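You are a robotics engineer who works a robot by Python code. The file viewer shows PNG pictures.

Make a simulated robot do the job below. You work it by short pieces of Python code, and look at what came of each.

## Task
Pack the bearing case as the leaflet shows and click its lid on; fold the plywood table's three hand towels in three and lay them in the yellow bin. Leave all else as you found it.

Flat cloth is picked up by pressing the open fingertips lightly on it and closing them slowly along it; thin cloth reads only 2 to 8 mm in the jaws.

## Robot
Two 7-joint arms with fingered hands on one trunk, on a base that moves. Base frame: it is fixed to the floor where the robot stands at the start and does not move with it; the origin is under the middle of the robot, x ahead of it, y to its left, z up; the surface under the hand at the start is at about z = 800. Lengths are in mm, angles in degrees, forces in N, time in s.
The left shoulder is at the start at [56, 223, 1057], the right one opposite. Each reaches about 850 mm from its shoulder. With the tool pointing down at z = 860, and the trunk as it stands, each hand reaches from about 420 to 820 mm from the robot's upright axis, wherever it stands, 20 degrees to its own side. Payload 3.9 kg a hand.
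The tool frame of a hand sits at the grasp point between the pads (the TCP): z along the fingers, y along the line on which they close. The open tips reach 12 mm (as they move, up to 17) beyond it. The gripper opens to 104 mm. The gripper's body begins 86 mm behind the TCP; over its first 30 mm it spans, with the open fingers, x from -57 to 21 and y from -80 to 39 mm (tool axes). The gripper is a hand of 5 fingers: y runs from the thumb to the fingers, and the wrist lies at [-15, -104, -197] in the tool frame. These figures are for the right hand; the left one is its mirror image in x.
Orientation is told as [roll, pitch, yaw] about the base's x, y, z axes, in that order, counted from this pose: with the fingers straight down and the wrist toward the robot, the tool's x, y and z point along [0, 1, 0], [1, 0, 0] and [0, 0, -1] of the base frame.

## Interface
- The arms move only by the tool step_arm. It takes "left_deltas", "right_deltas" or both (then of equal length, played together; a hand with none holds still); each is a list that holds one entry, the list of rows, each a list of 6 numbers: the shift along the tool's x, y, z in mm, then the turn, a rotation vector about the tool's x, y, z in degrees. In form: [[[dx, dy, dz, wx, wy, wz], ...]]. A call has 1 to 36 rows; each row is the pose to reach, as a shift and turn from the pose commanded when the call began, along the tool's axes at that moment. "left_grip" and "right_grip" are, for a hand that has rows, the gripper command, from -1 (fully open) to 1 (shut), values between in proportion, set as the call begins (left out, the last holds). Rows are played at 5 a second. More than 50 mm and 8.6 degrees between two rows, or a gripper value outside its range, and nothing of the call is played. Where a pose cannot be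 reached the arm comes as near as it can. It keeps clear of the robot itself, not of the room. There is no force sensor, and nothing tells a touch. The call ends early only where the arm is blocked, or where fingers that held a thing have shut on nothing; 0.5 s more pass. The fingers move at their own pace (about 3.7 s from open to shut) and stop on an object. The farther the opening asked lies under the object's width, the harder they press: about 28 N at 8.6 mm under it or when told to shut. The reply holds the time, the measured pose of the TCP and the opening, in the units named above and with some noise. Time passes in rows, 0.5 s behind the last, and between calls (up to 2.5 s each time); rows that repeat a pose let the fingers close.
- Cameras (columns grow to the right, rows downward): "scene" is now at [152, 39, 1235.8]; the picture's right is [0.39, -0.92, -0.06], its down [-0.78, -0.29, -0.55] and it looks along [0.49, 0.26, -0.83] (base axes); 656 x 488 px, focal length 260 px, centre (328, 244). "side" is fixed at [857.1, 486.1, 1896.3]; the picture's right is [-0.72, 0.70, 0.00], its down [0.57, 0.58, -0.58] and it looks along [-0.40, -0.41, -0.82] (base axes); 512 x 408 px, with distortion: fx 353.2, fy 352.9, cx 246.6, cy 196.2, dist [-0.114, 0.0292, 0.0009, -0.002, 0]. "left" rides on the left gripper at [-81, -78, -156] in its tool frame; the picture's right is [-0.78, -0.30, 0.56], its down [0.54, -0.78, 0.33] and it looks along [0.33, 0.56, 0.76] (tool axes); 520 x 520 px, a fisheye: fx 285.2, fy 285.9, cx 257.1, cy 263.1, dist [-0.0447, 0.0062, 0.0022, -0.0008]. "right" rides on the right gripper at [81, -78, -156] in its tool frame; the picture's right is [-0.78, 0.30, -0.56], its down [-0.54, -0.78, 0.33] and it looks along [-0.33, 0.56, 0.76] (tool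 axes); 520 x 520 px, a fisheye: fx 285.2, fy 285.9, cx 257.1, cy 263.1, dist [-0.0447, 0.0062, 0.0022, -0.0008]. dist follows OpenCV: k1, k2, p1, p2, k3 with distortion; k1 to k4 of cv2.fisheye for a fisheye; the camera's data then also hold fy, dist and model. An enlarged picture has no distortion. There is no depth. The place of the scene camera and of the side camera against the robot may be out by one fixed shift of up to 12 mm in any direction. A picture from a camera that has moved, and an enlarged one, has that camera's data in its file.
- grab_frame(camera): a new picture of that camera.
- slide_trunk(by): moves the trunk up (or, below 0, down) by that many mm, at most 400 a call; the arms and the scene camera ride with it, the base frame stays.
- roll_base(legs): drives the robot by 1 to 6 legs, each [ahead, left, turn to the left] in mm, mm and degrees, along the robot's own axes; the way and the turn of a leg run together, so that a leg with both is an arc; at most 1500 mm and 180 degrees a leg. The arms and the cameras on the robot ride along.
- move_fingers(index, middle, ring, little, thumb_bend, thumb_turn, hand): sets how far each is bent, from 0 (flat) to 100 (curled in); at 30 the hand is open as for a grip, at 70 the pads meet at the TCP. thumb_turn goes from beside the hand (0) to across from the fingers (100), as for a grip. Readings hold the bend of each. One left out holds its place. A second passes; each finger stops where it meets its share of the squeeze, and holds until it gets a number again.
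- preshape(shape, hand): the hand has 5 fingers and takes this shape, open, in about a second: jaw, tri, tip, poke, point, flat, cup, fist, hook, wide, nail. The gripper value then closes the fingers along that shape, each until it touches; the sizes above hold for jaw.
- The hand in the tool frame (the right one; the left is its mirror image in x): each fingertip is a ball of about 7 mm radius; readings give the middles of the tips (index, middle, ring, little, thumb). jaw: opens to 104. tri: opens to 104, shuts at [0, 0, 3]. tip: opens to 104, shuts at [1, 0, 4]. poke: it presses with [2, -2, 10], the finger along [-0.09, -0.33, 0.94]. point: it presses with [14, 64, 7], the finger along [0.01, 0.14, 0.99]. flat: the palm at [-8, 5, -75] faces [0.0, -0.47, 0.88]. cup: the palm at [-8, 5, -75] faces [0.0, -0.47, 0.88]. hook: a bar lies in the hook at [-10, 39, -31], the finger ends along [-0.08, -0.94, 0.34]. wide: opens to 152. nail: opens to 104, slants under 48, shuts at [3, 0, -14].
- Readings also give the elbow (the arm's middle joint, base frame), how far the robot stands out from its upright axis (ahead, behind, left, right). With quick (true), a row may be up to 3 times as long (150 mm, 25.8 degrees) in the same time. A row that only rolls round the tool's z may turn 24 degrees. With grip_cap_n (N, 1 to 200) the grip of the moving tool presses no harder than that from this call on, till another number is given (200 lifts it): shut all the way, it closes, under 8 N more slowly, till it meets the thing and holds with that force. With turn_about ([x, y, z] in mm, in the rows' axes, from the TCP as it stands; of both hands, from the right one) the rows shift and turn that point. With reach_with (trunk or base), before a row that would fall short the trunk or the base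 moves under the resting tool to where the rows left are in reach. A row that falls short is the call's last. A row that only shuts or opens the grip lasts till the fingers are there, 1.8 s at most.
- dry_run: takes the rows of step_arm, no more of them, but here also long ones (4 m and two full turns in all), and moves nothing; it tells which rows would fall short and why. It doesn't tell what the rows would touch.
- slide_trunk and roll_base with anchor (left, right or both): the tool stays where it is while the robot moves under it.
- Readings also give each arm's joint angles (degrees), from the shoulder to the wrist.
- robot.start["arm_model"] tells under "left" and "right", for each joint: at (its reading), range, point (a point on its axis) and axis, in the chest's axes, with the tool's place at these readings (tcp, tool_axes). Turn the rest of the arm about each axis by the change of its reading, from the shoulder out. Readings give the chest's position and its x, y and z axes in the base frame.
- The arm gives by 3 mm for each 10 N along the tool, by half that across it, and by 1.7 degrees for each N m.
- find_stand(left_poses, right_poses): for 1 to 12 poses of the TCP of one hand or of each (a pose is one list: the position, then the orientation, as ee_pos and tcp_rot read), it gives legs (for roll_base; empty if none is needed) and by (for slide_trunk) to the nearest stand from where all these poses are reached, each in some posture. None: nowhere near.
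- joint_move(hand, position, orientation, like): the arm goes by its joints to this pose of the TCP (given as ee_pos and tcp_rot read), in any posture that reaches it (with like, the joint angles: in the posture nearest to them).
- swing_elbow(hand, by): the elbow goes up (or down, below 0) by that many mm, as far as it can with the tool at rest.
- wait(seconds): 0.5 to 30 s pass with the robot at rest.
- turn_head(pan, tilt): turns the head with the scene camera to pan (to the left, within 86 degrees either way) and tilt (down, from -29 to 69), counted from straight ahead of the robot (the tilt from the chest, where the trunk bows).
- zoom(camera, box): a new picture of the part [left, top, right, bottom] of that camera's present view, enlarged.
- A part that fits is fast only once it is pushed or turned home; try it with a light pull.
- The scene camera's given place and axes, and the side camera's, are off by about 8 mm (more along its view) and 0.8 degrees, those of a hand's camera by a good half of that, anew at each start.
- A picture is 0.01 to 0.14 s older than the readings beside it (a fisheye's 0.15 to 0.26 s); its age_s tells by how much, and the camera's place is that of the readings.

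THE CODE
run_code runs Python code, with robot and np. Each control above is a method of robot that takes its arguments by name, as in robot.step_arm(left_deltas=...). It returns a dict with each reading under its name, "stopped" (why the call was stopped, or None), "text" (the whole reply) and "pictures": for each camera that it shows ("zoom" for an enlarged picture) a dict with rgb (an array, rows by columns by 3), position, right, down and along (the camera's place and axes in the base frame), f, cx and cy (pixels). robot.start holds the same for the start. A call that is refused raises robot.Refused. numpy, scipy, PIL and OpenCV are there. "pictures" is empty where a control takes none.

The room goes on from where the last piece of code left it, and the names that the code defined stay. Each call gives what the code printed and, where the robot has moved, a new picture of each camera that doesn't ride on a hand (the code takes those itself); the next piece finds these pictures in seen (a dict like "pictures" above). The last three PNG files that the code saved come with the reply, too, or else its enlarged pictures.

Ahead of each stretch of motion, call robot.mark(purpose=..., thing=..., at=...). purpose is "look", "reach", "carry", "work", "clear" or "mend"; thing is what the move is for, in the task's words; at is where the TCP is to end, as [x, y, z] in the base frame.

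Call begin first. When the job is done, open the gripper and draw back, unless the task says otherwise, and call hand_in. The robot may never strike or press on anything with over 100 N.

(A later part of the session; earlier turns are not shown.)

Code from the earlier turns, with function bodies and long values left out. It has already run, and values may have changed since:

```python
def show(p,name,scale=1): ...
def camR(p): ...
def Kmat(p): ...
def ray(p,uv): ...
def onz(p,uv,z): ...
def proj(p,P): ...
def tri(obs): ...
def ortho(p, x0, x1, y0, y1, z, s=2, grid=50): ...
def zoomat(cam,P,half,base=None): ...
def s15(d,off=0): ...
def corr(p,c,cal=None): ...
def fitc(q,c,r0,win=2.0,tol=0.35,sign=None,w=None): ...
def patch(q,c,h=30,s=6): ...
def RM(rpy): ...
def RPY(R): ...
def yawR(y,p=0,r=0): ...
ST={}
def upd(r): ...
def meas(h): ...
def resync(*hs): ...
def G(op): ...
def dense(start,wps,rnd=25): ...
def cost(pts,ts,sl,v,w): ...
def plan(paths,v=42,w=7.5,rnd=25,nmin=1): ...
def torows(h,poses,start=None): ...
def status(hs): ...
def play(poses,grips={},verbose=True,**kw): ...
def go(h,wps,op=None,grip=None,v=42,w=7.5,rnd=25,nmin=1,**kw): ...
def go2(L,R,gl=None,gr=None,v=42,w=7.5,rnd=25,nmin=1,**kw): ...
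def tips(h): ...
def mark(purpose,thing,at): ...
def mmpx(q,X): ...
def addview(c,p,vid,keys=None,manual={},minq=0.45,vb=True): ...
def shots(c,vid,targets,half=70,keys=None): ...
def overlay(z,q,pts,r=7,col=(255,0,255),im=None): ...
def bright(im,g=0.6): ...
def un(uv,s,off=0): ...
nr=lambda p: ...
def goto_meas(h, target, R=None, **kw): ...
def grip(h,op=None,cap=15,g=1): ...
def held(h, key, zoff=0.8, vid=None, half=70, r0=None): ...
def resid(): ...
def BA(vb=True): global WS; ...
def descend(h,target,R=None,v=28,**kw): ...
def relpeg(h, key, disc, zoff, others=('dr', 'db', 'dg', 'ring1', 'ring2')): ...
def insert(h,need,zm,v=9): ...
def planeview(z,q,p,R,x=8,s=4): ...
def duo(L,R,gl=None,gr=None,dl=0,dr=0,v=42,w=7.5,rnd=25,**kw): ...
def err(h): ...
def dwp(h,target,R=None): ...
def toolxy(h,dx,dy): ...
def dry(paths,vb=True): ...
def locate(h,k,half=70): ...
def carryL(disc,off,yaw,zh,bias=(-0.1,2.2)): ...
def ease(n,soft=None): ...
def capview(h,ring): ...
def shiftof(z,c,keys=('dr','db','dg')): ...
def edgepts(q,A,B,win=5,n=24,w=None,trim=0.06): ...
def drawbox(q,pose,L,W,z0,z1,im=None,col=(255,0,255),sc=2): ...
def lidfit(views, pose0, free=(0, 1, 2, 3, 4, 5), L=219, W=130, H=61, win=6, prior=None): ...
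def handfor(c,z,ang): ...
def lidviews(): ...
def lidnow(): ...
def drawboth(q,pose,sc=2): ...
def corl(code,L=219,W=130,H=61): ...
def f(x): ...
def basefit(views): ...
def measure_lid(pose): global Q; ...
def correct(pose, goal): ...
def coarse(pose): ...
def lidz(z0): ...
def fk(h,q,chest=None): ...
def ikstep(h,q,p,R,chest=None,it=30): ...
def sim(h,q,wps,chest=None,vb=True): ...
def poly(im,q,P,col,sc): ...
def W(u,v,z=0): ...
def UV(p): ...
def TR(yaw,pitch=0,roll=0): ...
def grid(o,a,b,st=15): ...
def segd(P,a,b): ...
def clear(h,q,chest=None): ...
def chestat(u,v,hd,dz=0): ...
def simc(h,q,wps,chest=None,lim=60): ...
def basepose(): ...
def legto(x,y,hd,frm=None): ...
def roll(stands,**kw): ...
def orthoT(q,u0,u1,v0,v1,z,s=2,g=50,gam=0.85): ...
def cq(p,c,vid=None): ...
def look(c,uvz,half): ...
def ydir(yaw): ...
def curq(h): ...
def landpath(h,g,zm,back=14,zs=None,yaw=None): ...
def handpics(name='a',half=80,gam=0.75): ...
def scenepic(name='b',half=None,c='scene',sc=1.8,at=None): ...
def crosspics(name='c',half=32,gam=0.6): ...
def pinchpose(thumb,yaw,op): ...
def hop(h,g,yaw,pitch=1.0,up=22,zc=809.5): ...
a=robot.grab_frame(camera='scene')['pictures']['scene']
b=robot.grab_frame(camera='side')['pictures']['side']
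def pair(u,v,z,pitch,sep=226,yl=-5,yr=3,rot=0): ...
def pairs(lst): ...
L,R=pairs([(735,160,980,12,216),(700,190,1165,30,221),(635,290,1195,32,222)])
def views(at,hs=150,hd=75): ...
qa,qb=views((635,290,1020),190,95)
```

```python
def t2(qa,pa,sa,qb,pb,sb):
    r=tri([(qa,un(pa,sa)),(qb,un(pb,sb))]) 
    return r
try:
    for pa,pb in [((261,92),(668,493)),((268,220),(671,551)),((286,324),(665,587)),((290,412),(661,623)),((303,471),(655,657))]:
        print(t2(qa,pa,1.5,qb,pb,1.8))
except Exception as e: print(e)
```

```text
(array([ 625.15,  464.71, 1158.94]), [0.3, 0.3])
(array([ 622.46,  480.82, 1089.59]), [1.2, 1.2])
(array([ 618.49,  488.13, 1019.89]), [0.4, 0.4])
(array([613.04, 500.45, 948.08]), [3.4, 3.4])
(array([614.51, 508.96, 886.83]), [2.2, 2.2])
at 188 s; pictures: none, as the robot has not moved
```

```python
for pa,pb in [((261,92),(668,493)),((268,220),(671,551)),((286,324),(665,587)),((290,412),(661,623)),((303,471),(655,657))]:
    print(UV(t2(qa,pa,1.5,qb,pb,1.8)[0]).round())
def onu(q,uv,u):
    d=UV(ray(q,uv)[0]); o=UV(np.array(q['position'])); return (o+d*(u-o[0])/d[0]).round()
for p in [(693,218),(657,336),(625,423),(604,499),(745,20),(540,103),(545,528),(430,497)]: print(p,onu(qa,un(p,1.5),640))
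a=robot.grab_frame(camera='left')['pictures']['left']; b=robot.grab_frame(camera='right')['pictures']['right']
show(np.hstack([bright(a['rgb'],0.7),bright(b['rgb'],0.7)]),'a',1.5)
handpics('b',70)
crosspics('c',45)
```

```text
[ 655.  421. 1159.]
[ 654.  437. 1090.]
[ 650.  445. 1020.]
[646. 458. 948.]
[648. 466. 887.]
(693, 218) [ 640.  169. 1105.]
(657, 336) [ 640.  181. 1035.]
(625, 423) [640. 196. 970.]
(604, 499) [640. 207. 899.]
(745, 20) [ 640.  158. 1191.]
(540, 103) [ 640.  255. 1158.]
(545, 528) [640. 254. 861.]
(430, 497) [640. 352. 880.]
at 190 s; pictures: a.png, b.png, c.png
```

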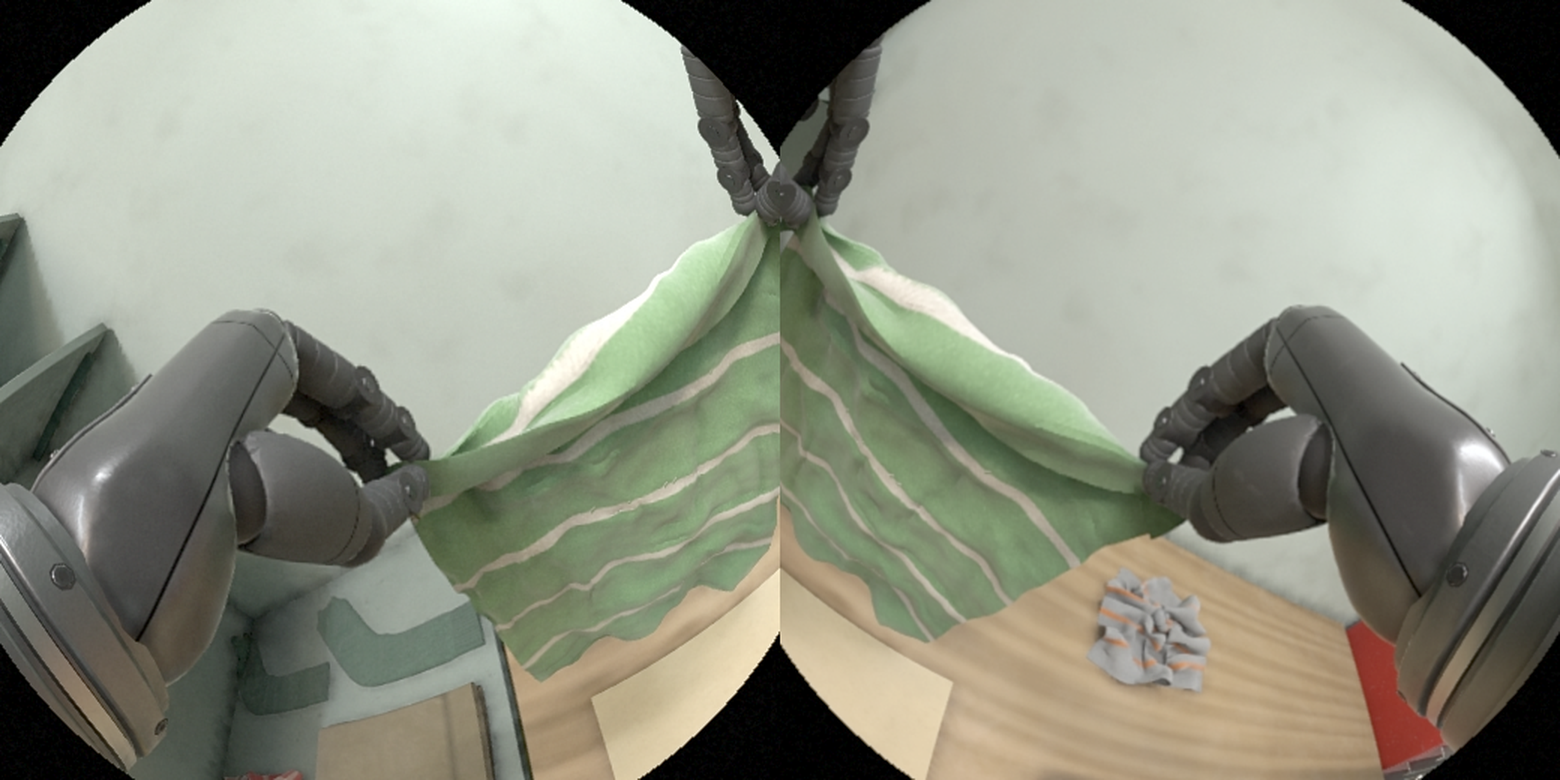

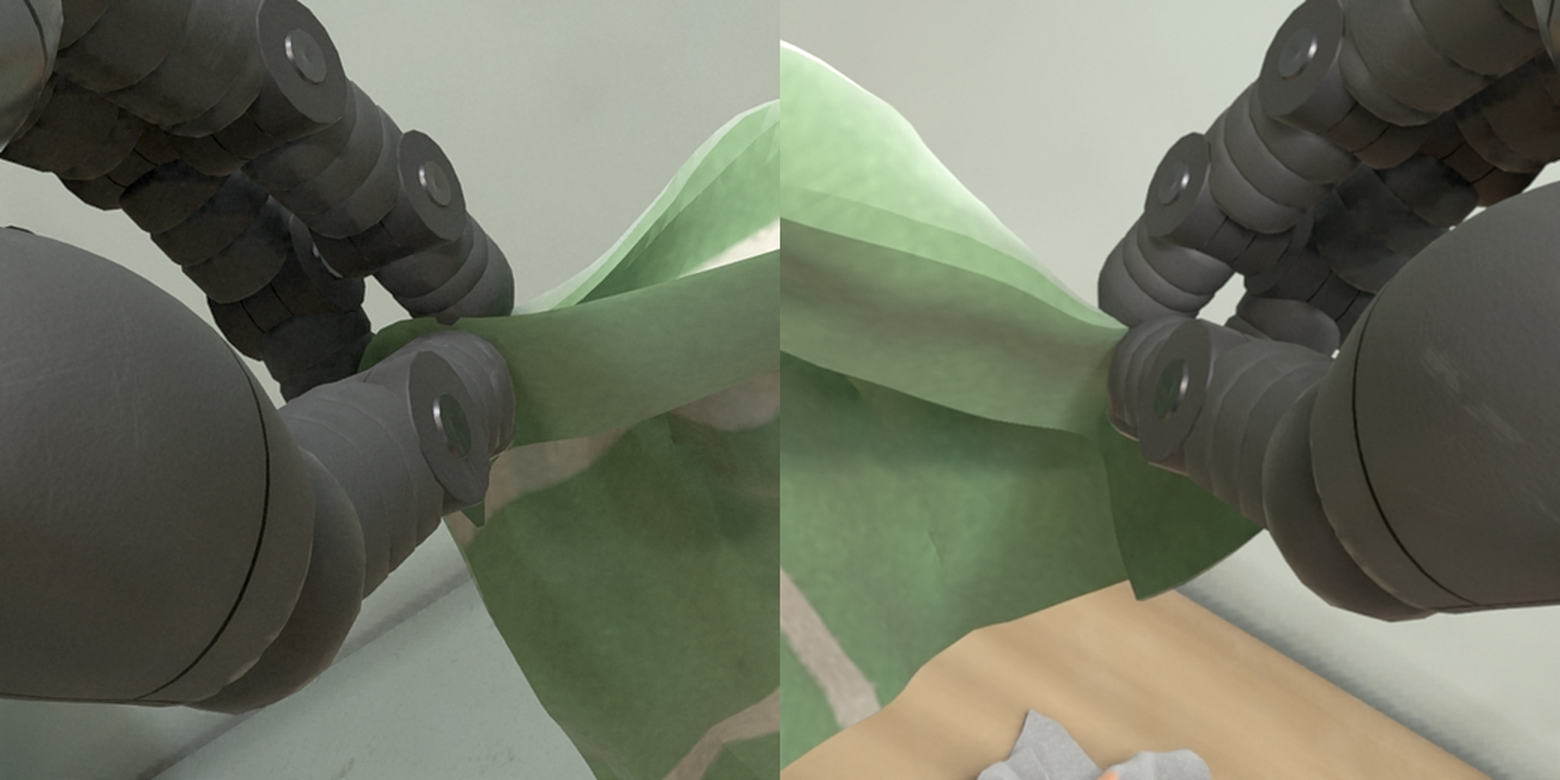

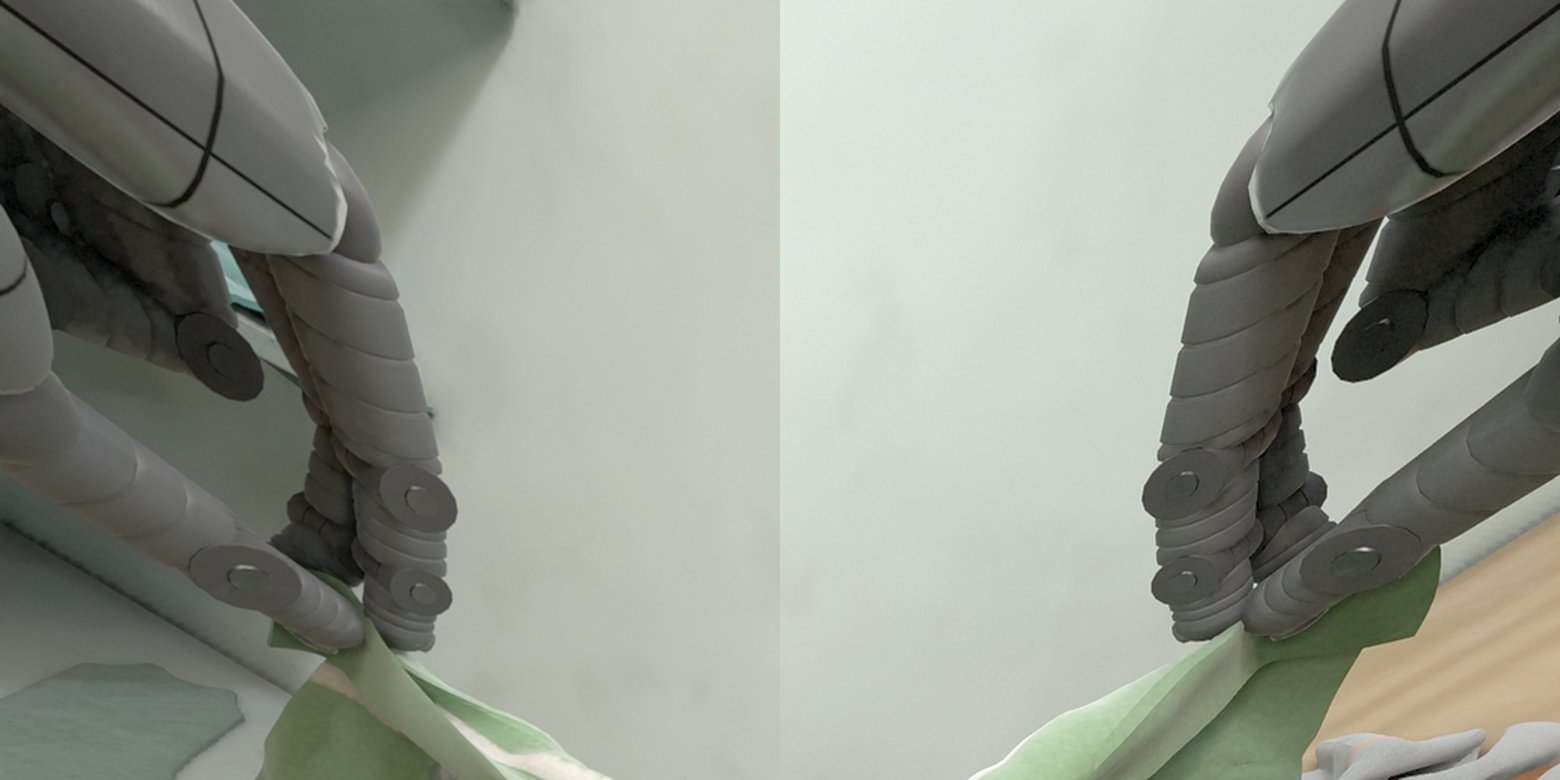

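```python
vL,vR=414,196
def LR(uL,zL,uR,zR,pitch,yl=-5,yr=3): return (W(uL,vL,zL),TR(yl,pitch)),(W(uR,vR,zR),TR(yr,pitch))
def zz(lst):
    P=[LR(*a) for a in lst]; return [p[0] for p in P],[p[1] for p in P]
z0=811; lL,lR=314,362
L,R=zz([(640,z0+lL+8,640,z0+lR+8,28),(600,z0+lL-22,600,z0+lR-22,25),(490,z0+lL-128,490,z0+lR-128,15)])
simc('left',curq('left'),L,lim=80); simc('right',curq('right'),R,lim=80)
mark('work','green hand towel',W(490,305,1020))
r=go2(L,R,v=30,rnd=20)
qa,qb=views((540,300,880),150,80)
```

```text
l [ 640.  414. 1133.] err 0/0 0 elb [ 288.  650. 1113.] q [116  60 -72 108  63 -71  46] {'shelf': (64, 'elbow')}
l [ 600.  414. 1103.] err 0/0 0 elb [ 265.  665. 1104.] q [115  65 -72 117  65 -74  49] {'shelf': (54, 'elbow')}
l [490. 414. 997.] err 0/0 0 elb [ 196.  695. 1076.] q [110  79 -75 139  68 -76  58] {'shelf': (44, 'elbow')}
r [ 640.  196. 1181.] err 0/0 0 elb [ 402. -110. 1207.] q [ 127   11  -78   86 -126   88 -110] {}
r [ 600.  196. 1151.] err 0/0 0 elb [ 403. -119. 1202.] q [ 126   12  -77   95 -124   94 -104] {}
r [ 490.  196. 1045.] err 0/0 0 elb [ 417. -118. 1172.] q [ 120   12  -77  117 -116  105  -85] {}
left pos [460.3 444.5 998.4] rot [  0.2 -15.3  -1.1] err [-0.41 -1.87  1.4 ] open 0.4 elbow [151.0, 706.0, 1078.0] t 192.6
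right pos [ 474.7  226.  1046. ] rot [ -0.2 -15.2   6.9] err [-0.83 -2.87  1.  ] open 0.0 elbow [405.0, -101.0, 1207.0] t 192.6
at 193 s; pictures: scene, side, a.png, b.png
```

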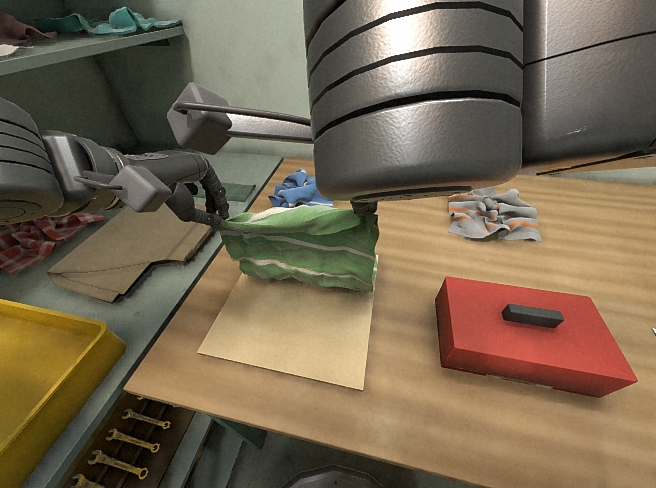

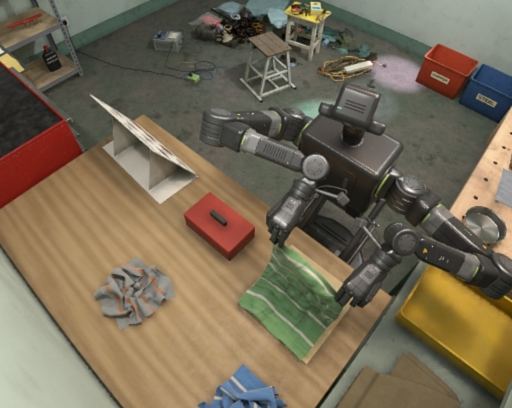

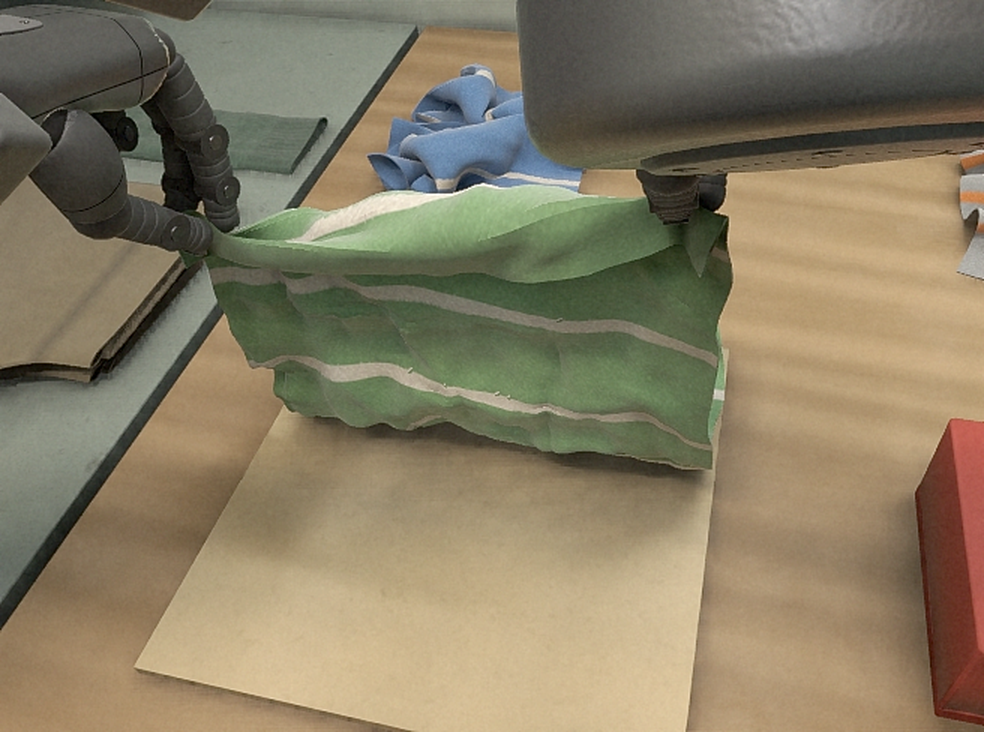

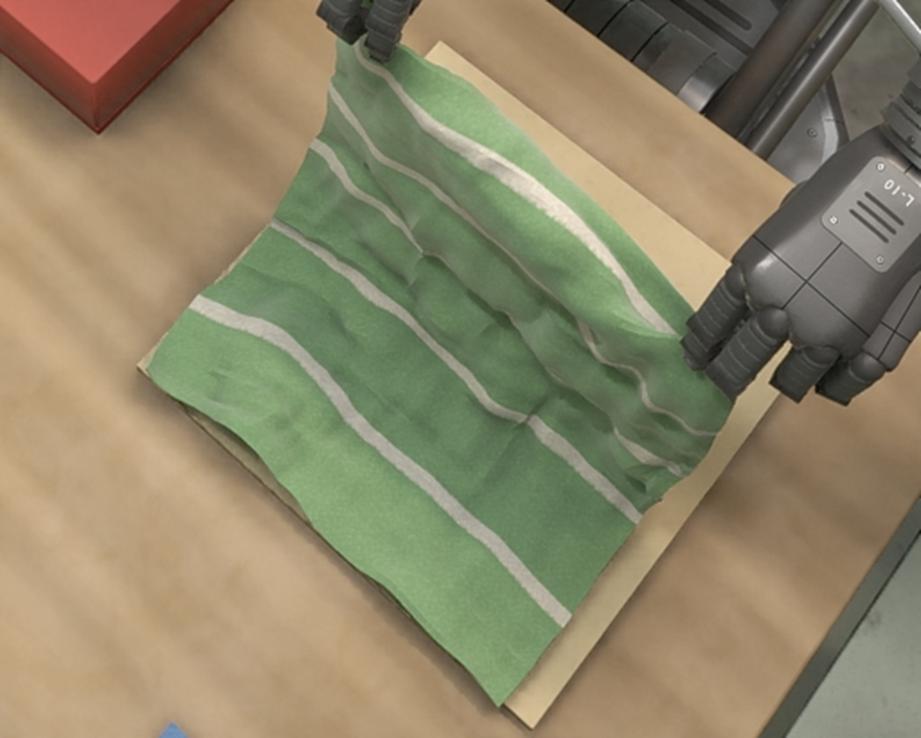

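```python
show(orthoT(qb,420,700,120,480,812,3,20),'a',1)
for p in [(147,372),(500,707),(193,302),(568,622),(272,222),(640,520),(330,550),(137,367),(532,728)]: print(p,UV(onz(qb,un(p,1.8),812)).round())
```

```text
(147, 372) [636. 170. 812.]
(500, 707) [641. 423. 812.]
(193, 302) [588. 162. 812.]
(568, 622) [584. 425. 812.]
(272, 222) [520. 163. 812.]
(640, 520) [515. 423. 812.]
(330, 550) [640. 308. 812.]
(137, 367) [638. 163. 812.]
(532, 728) [638. 441. 812.]
at 193 s; pictures: a.png
```

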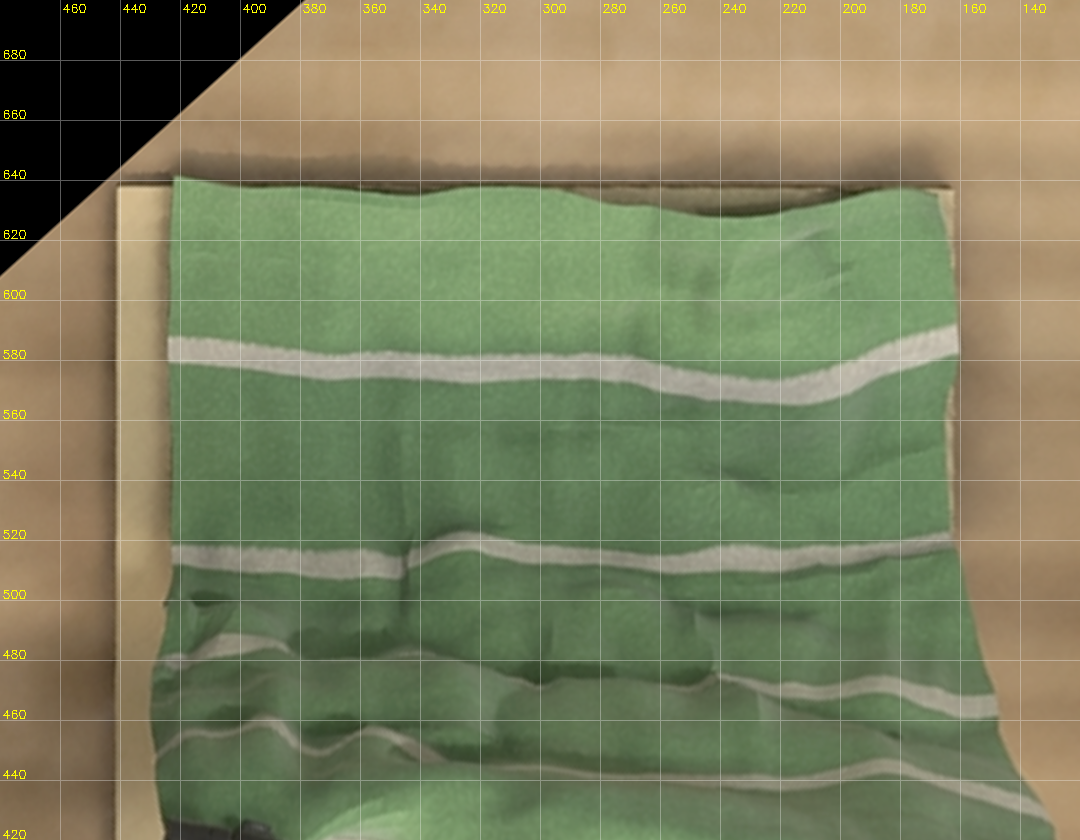

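```python
lL,lR=306,355
L,R=zz([(560,z0+lL-180,560,z0+lR-180,10),(640,z0+3+lL-260,640,z0+3+lR-260,3)])
simc('left',curq('left'),L,lim=80); simc('right',curq('right'),R,lim=80)
r=go2(L,R,v=30,rnd=20)
qa,qb=views((580,300,840),100,70)
```

```text
l [560. 414. 937.] err 0/0 0 elb [ 244.  679. 1065.] q [101  70 -81 126  60 -70  56] {'shelf': (46, 'elbow')}
l [640. 414. 860.] err 0/0 0 elb [ 304.  644. 1044.] q [ 95  58 -85 104  59 -63  48] {'shelf': (67, 'elbow')}
r [560. 196. 986.] err 0/0 0 elb [ 417. -129. 1161.] q [ 118   14  -90  107 -118   89  -90] {}
r [640. 196. 909.] err 0/0 0 elb [ 433. -113. 1110.] q [ 109   11  -95   88 -119   77 -102] {}
left pos [610.5 454.4 861.7] rot [ 0.3 -3.2 -1.4] err [ 0.14 -2.17  1.7 ] open 0.4 elbow [260.0, 663.0, 1046.0] t 194.9
right pos [623.9 237.  910.5] rot [-0.1 -3.1  7. ] err [-1.29 -2.08  1.5 ] open 0.0 elbow [439.0, -88.0, 1111.0] t 194.9
at 195 s; pictures: scene, side, a.png, b.png
```

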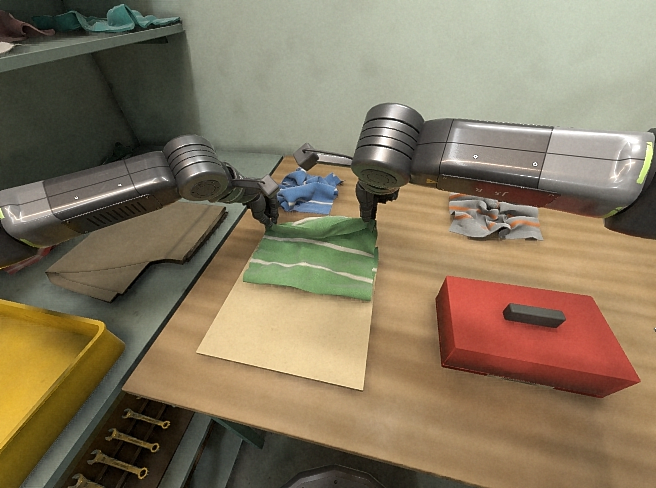

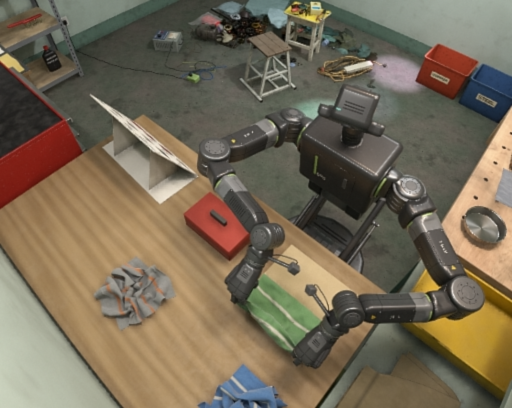

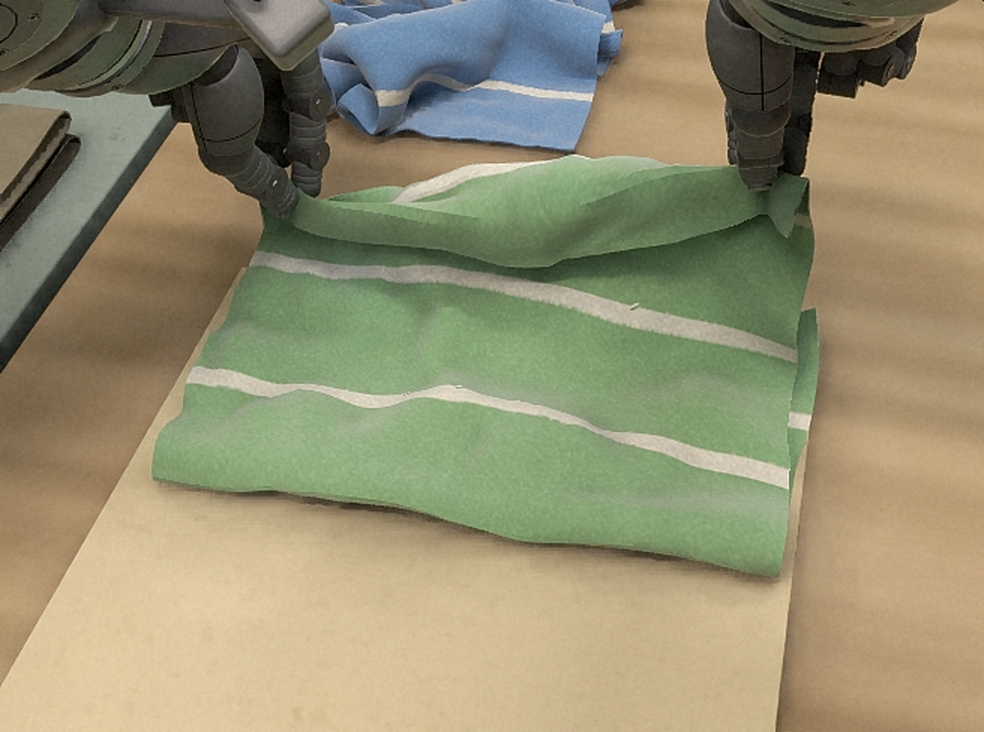

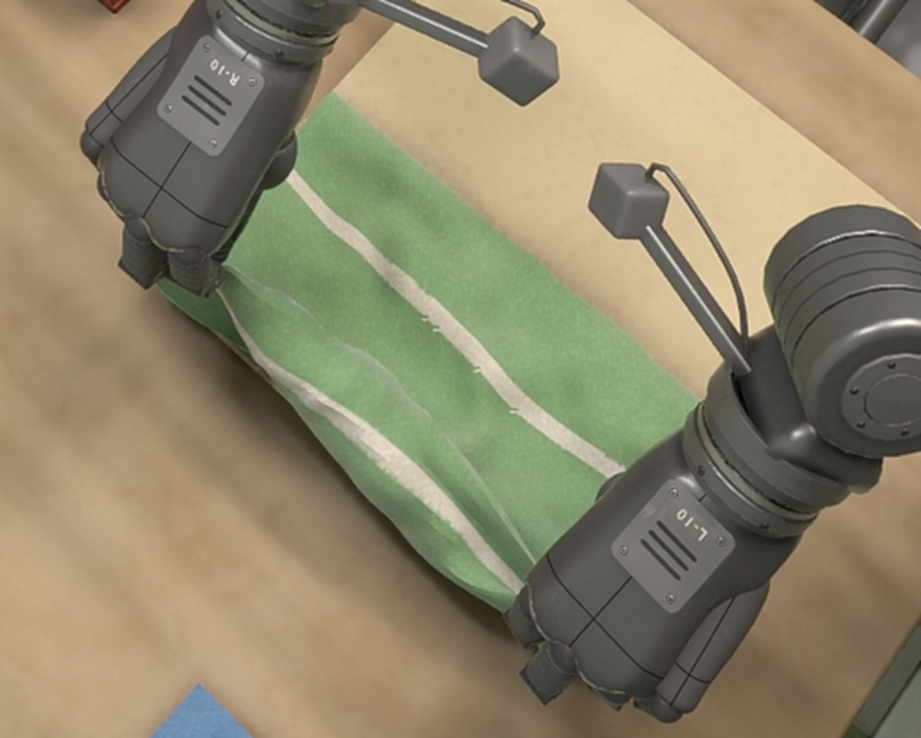

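```python
show(np.hstack([orthoT(qa,460,700,130,460,816,2.4,20),orthoT(qb,460,700,130,460,816,2.4,20)]),'a',1)
crosspics('c',60)
a=robot.grab_frame(camera='left')['pictures']['left']; b=robot.grab_frame(camera='right')['pictures']['right']
show(np.hstack([bright(a['rgb'],0.7),bright(b['rgb'],0.7)]),'b',1.5)
```

```text
at 195 s; pictures: a.png, c.png, b.png
```

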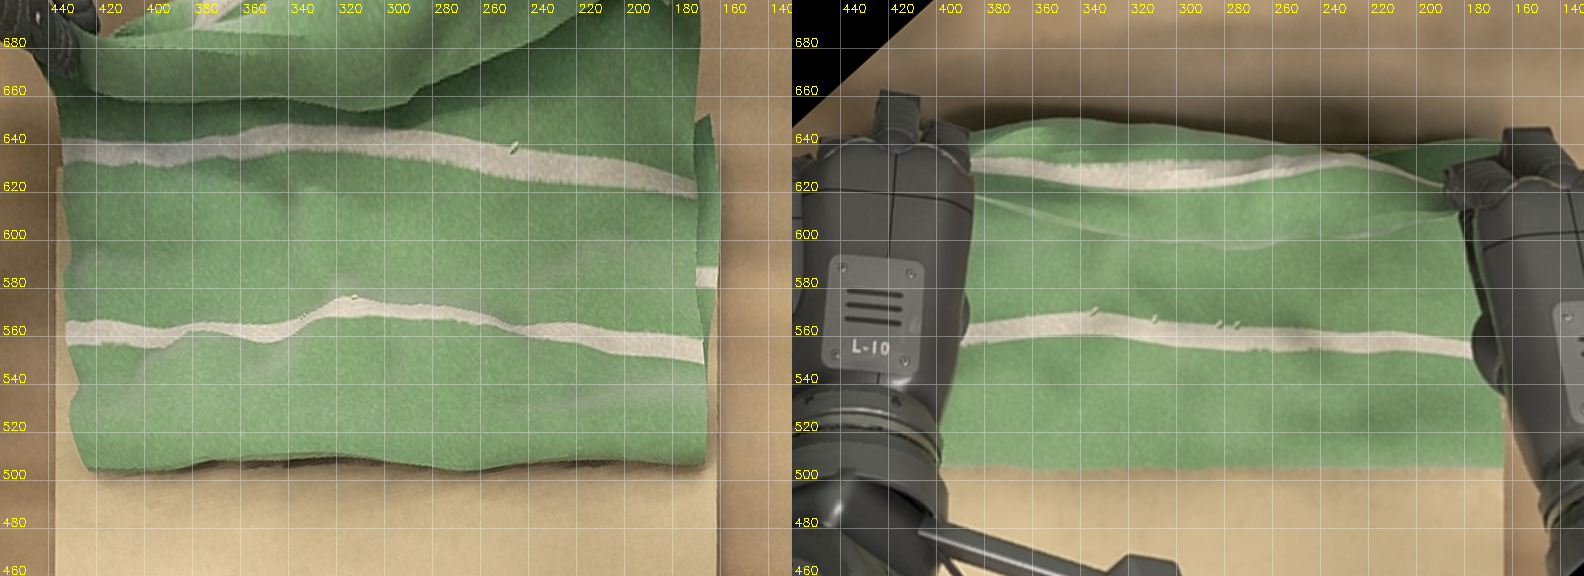

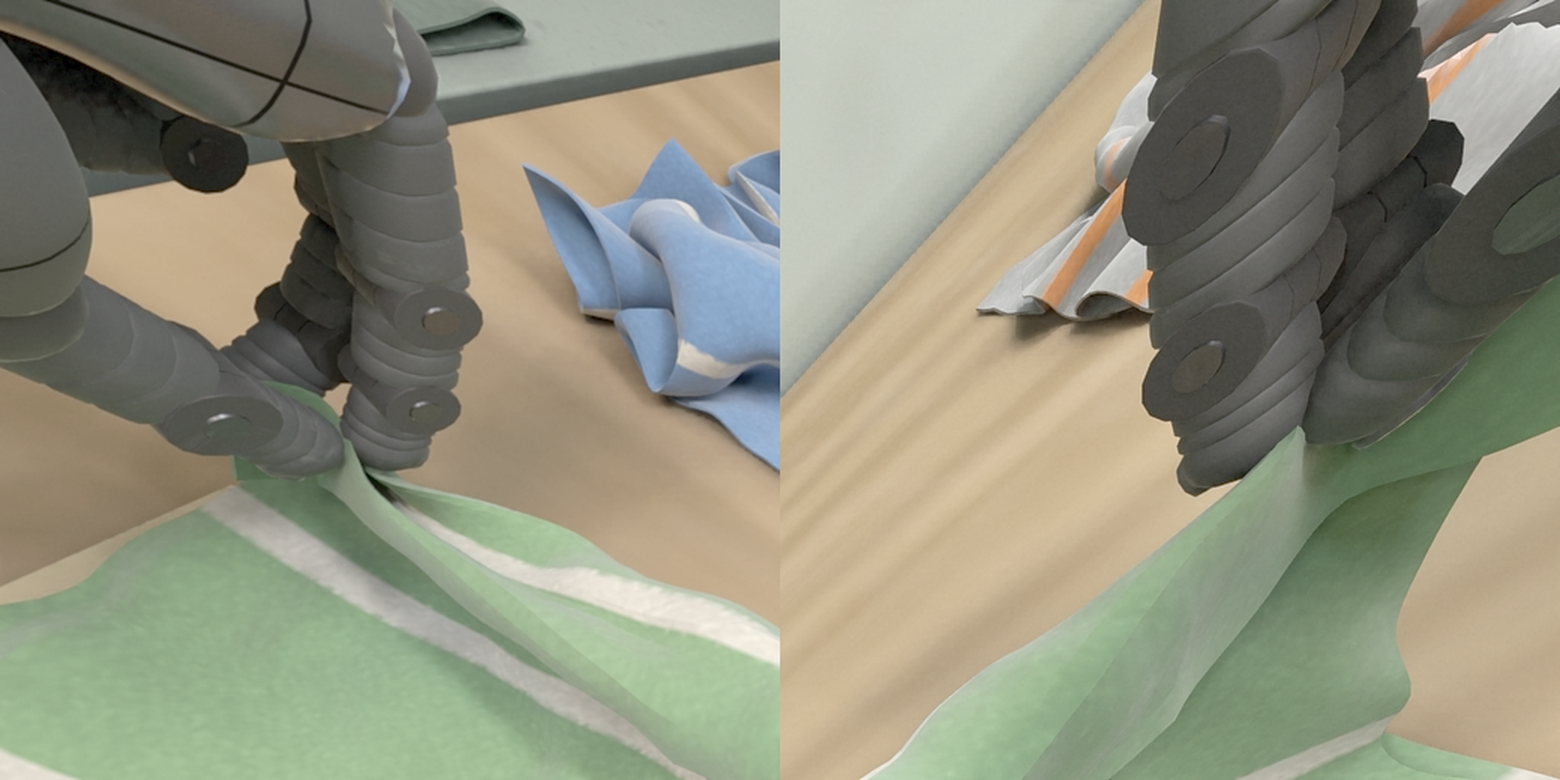

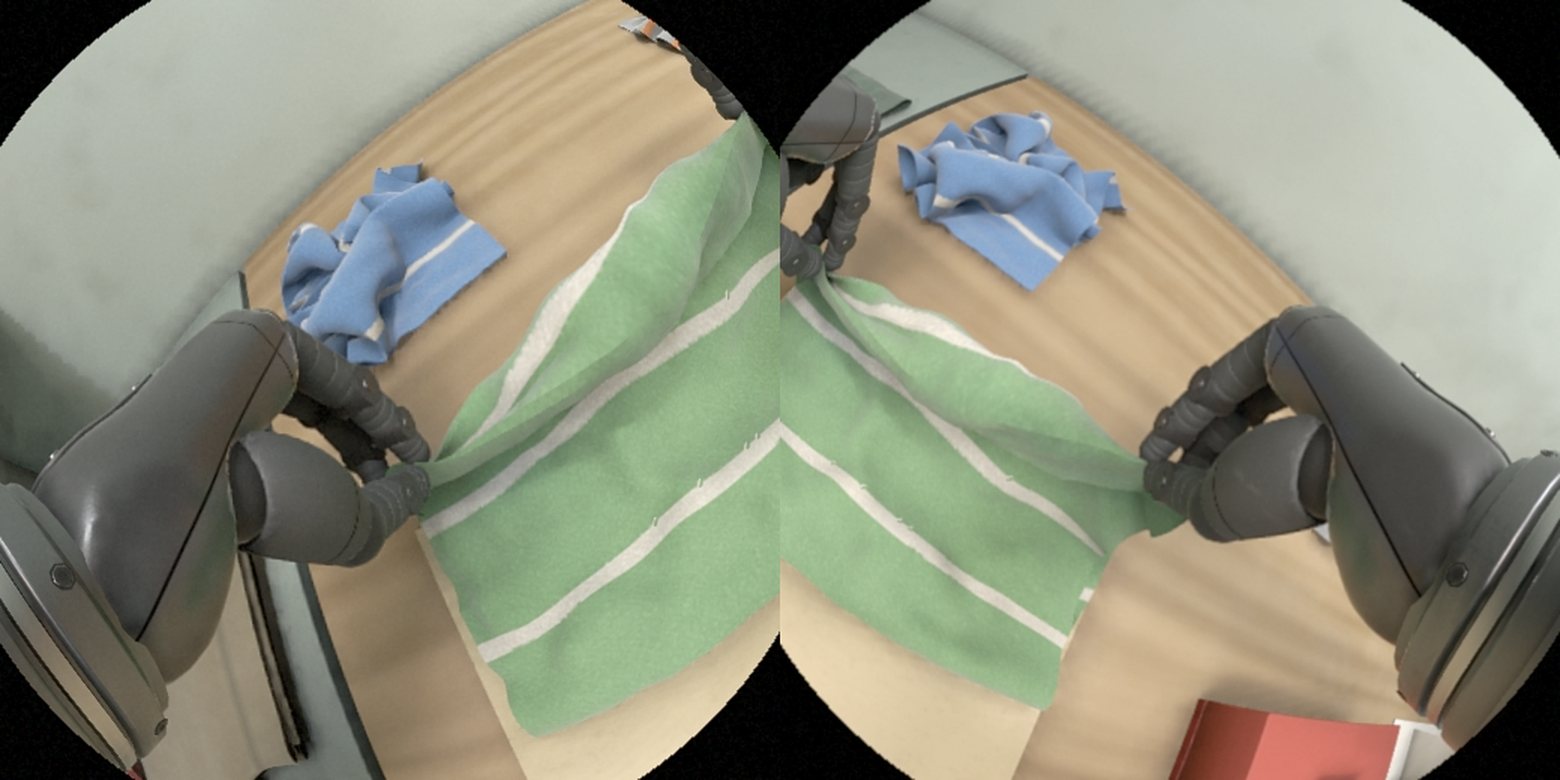

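```python
L,R=zz([(659,859,659,908,3),(632,853,603,888,2),(604,837,554,840,1)])
r=go2(L,R,v=24,rnd=8)
qa,qb=views((580,300,830),90,65)
crosspics('c',60)
```

```text
left pos [574.9 451.7 838.6] rot [ 0.1 -1.4 -1.4] err [ 0.46 -2.42  1.6 ] open 0.4 elbow [242.0, 674.0, 1042.0] t 197.0
right pos [538.3 231.4 841.2] rot [-0.1 -0.9  6.9] err [-1.09 -1.83  1.2 ] open 0.0 elbow [441.0, -97.0, 1083.0] t 197.0
at 197 s; pictures: scene, side, a.png, b.png, c.png
```

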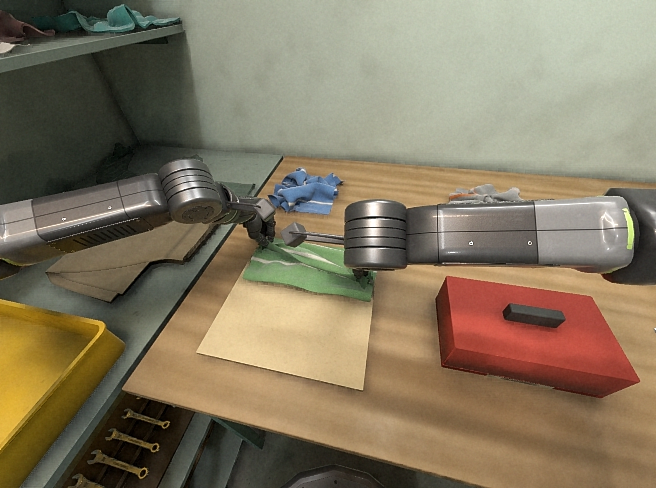

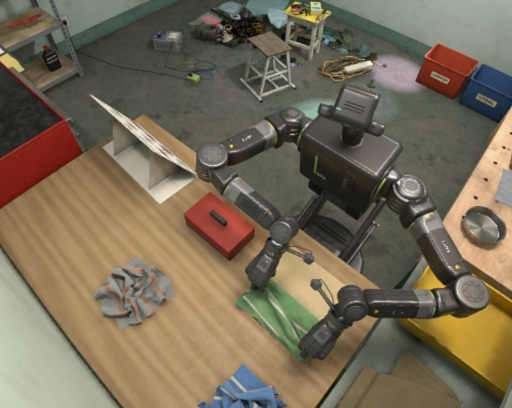

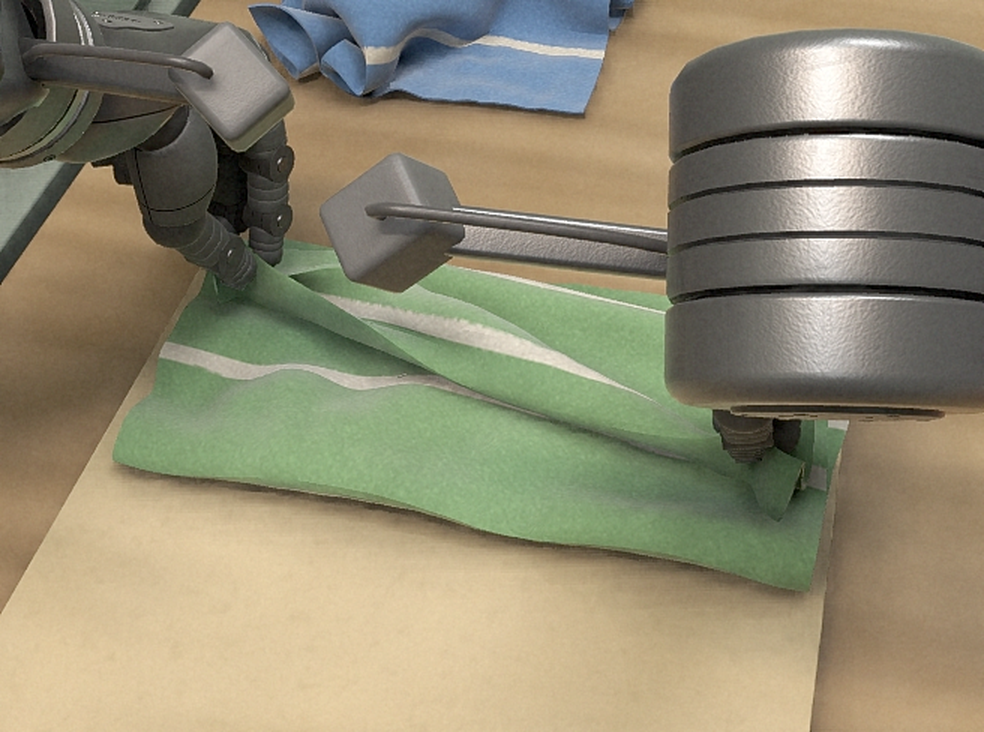

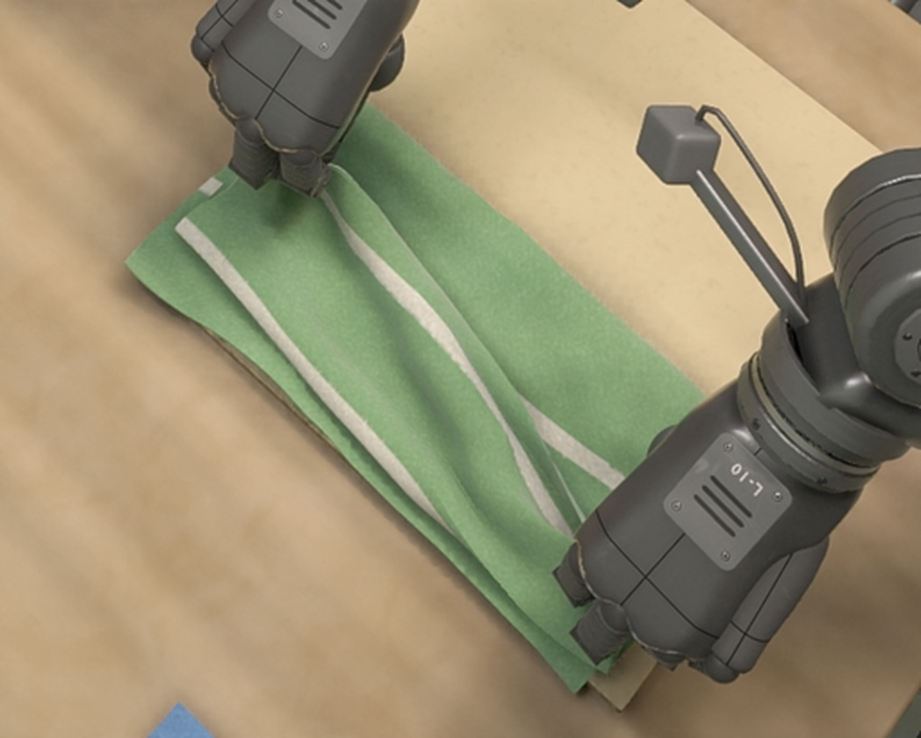

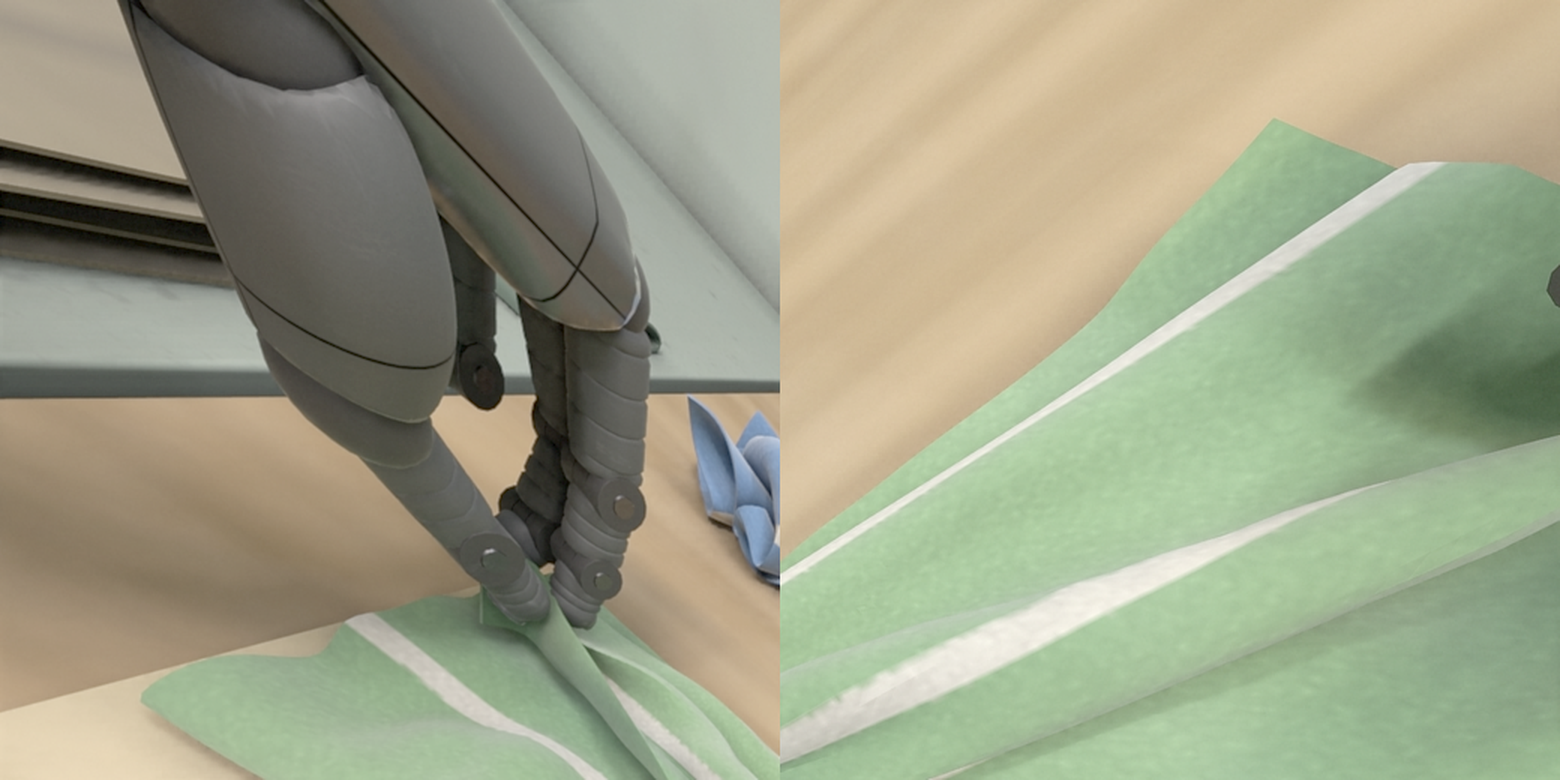

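```python
show(np.hstack([orthoT(qa,470,680,130,460,818,2.4,20),orthoT(qb,470,680,130,460,818,2.4,20)]),'a',1)
handpics('b',60)
print(ST['left_fingertips'],ST['right_fingertips'])
```

```text
[[-9.1, 8.8, 5.0], [9.2, 1.1, 0.7], [25.0, -4.3, -66.0], [37.8, -6.3, -70.5], [-3.8, -3.8, 0.9]] [[7.3, 5.8, 3.6], [-10.0, 0.6, 3.3], [-25.3, -3.6, -66.3], [-37.1, -5.5, -69.6], [1.4, -4.3, 1.9]]
at 197 s; pictures: a.png, b.png
```

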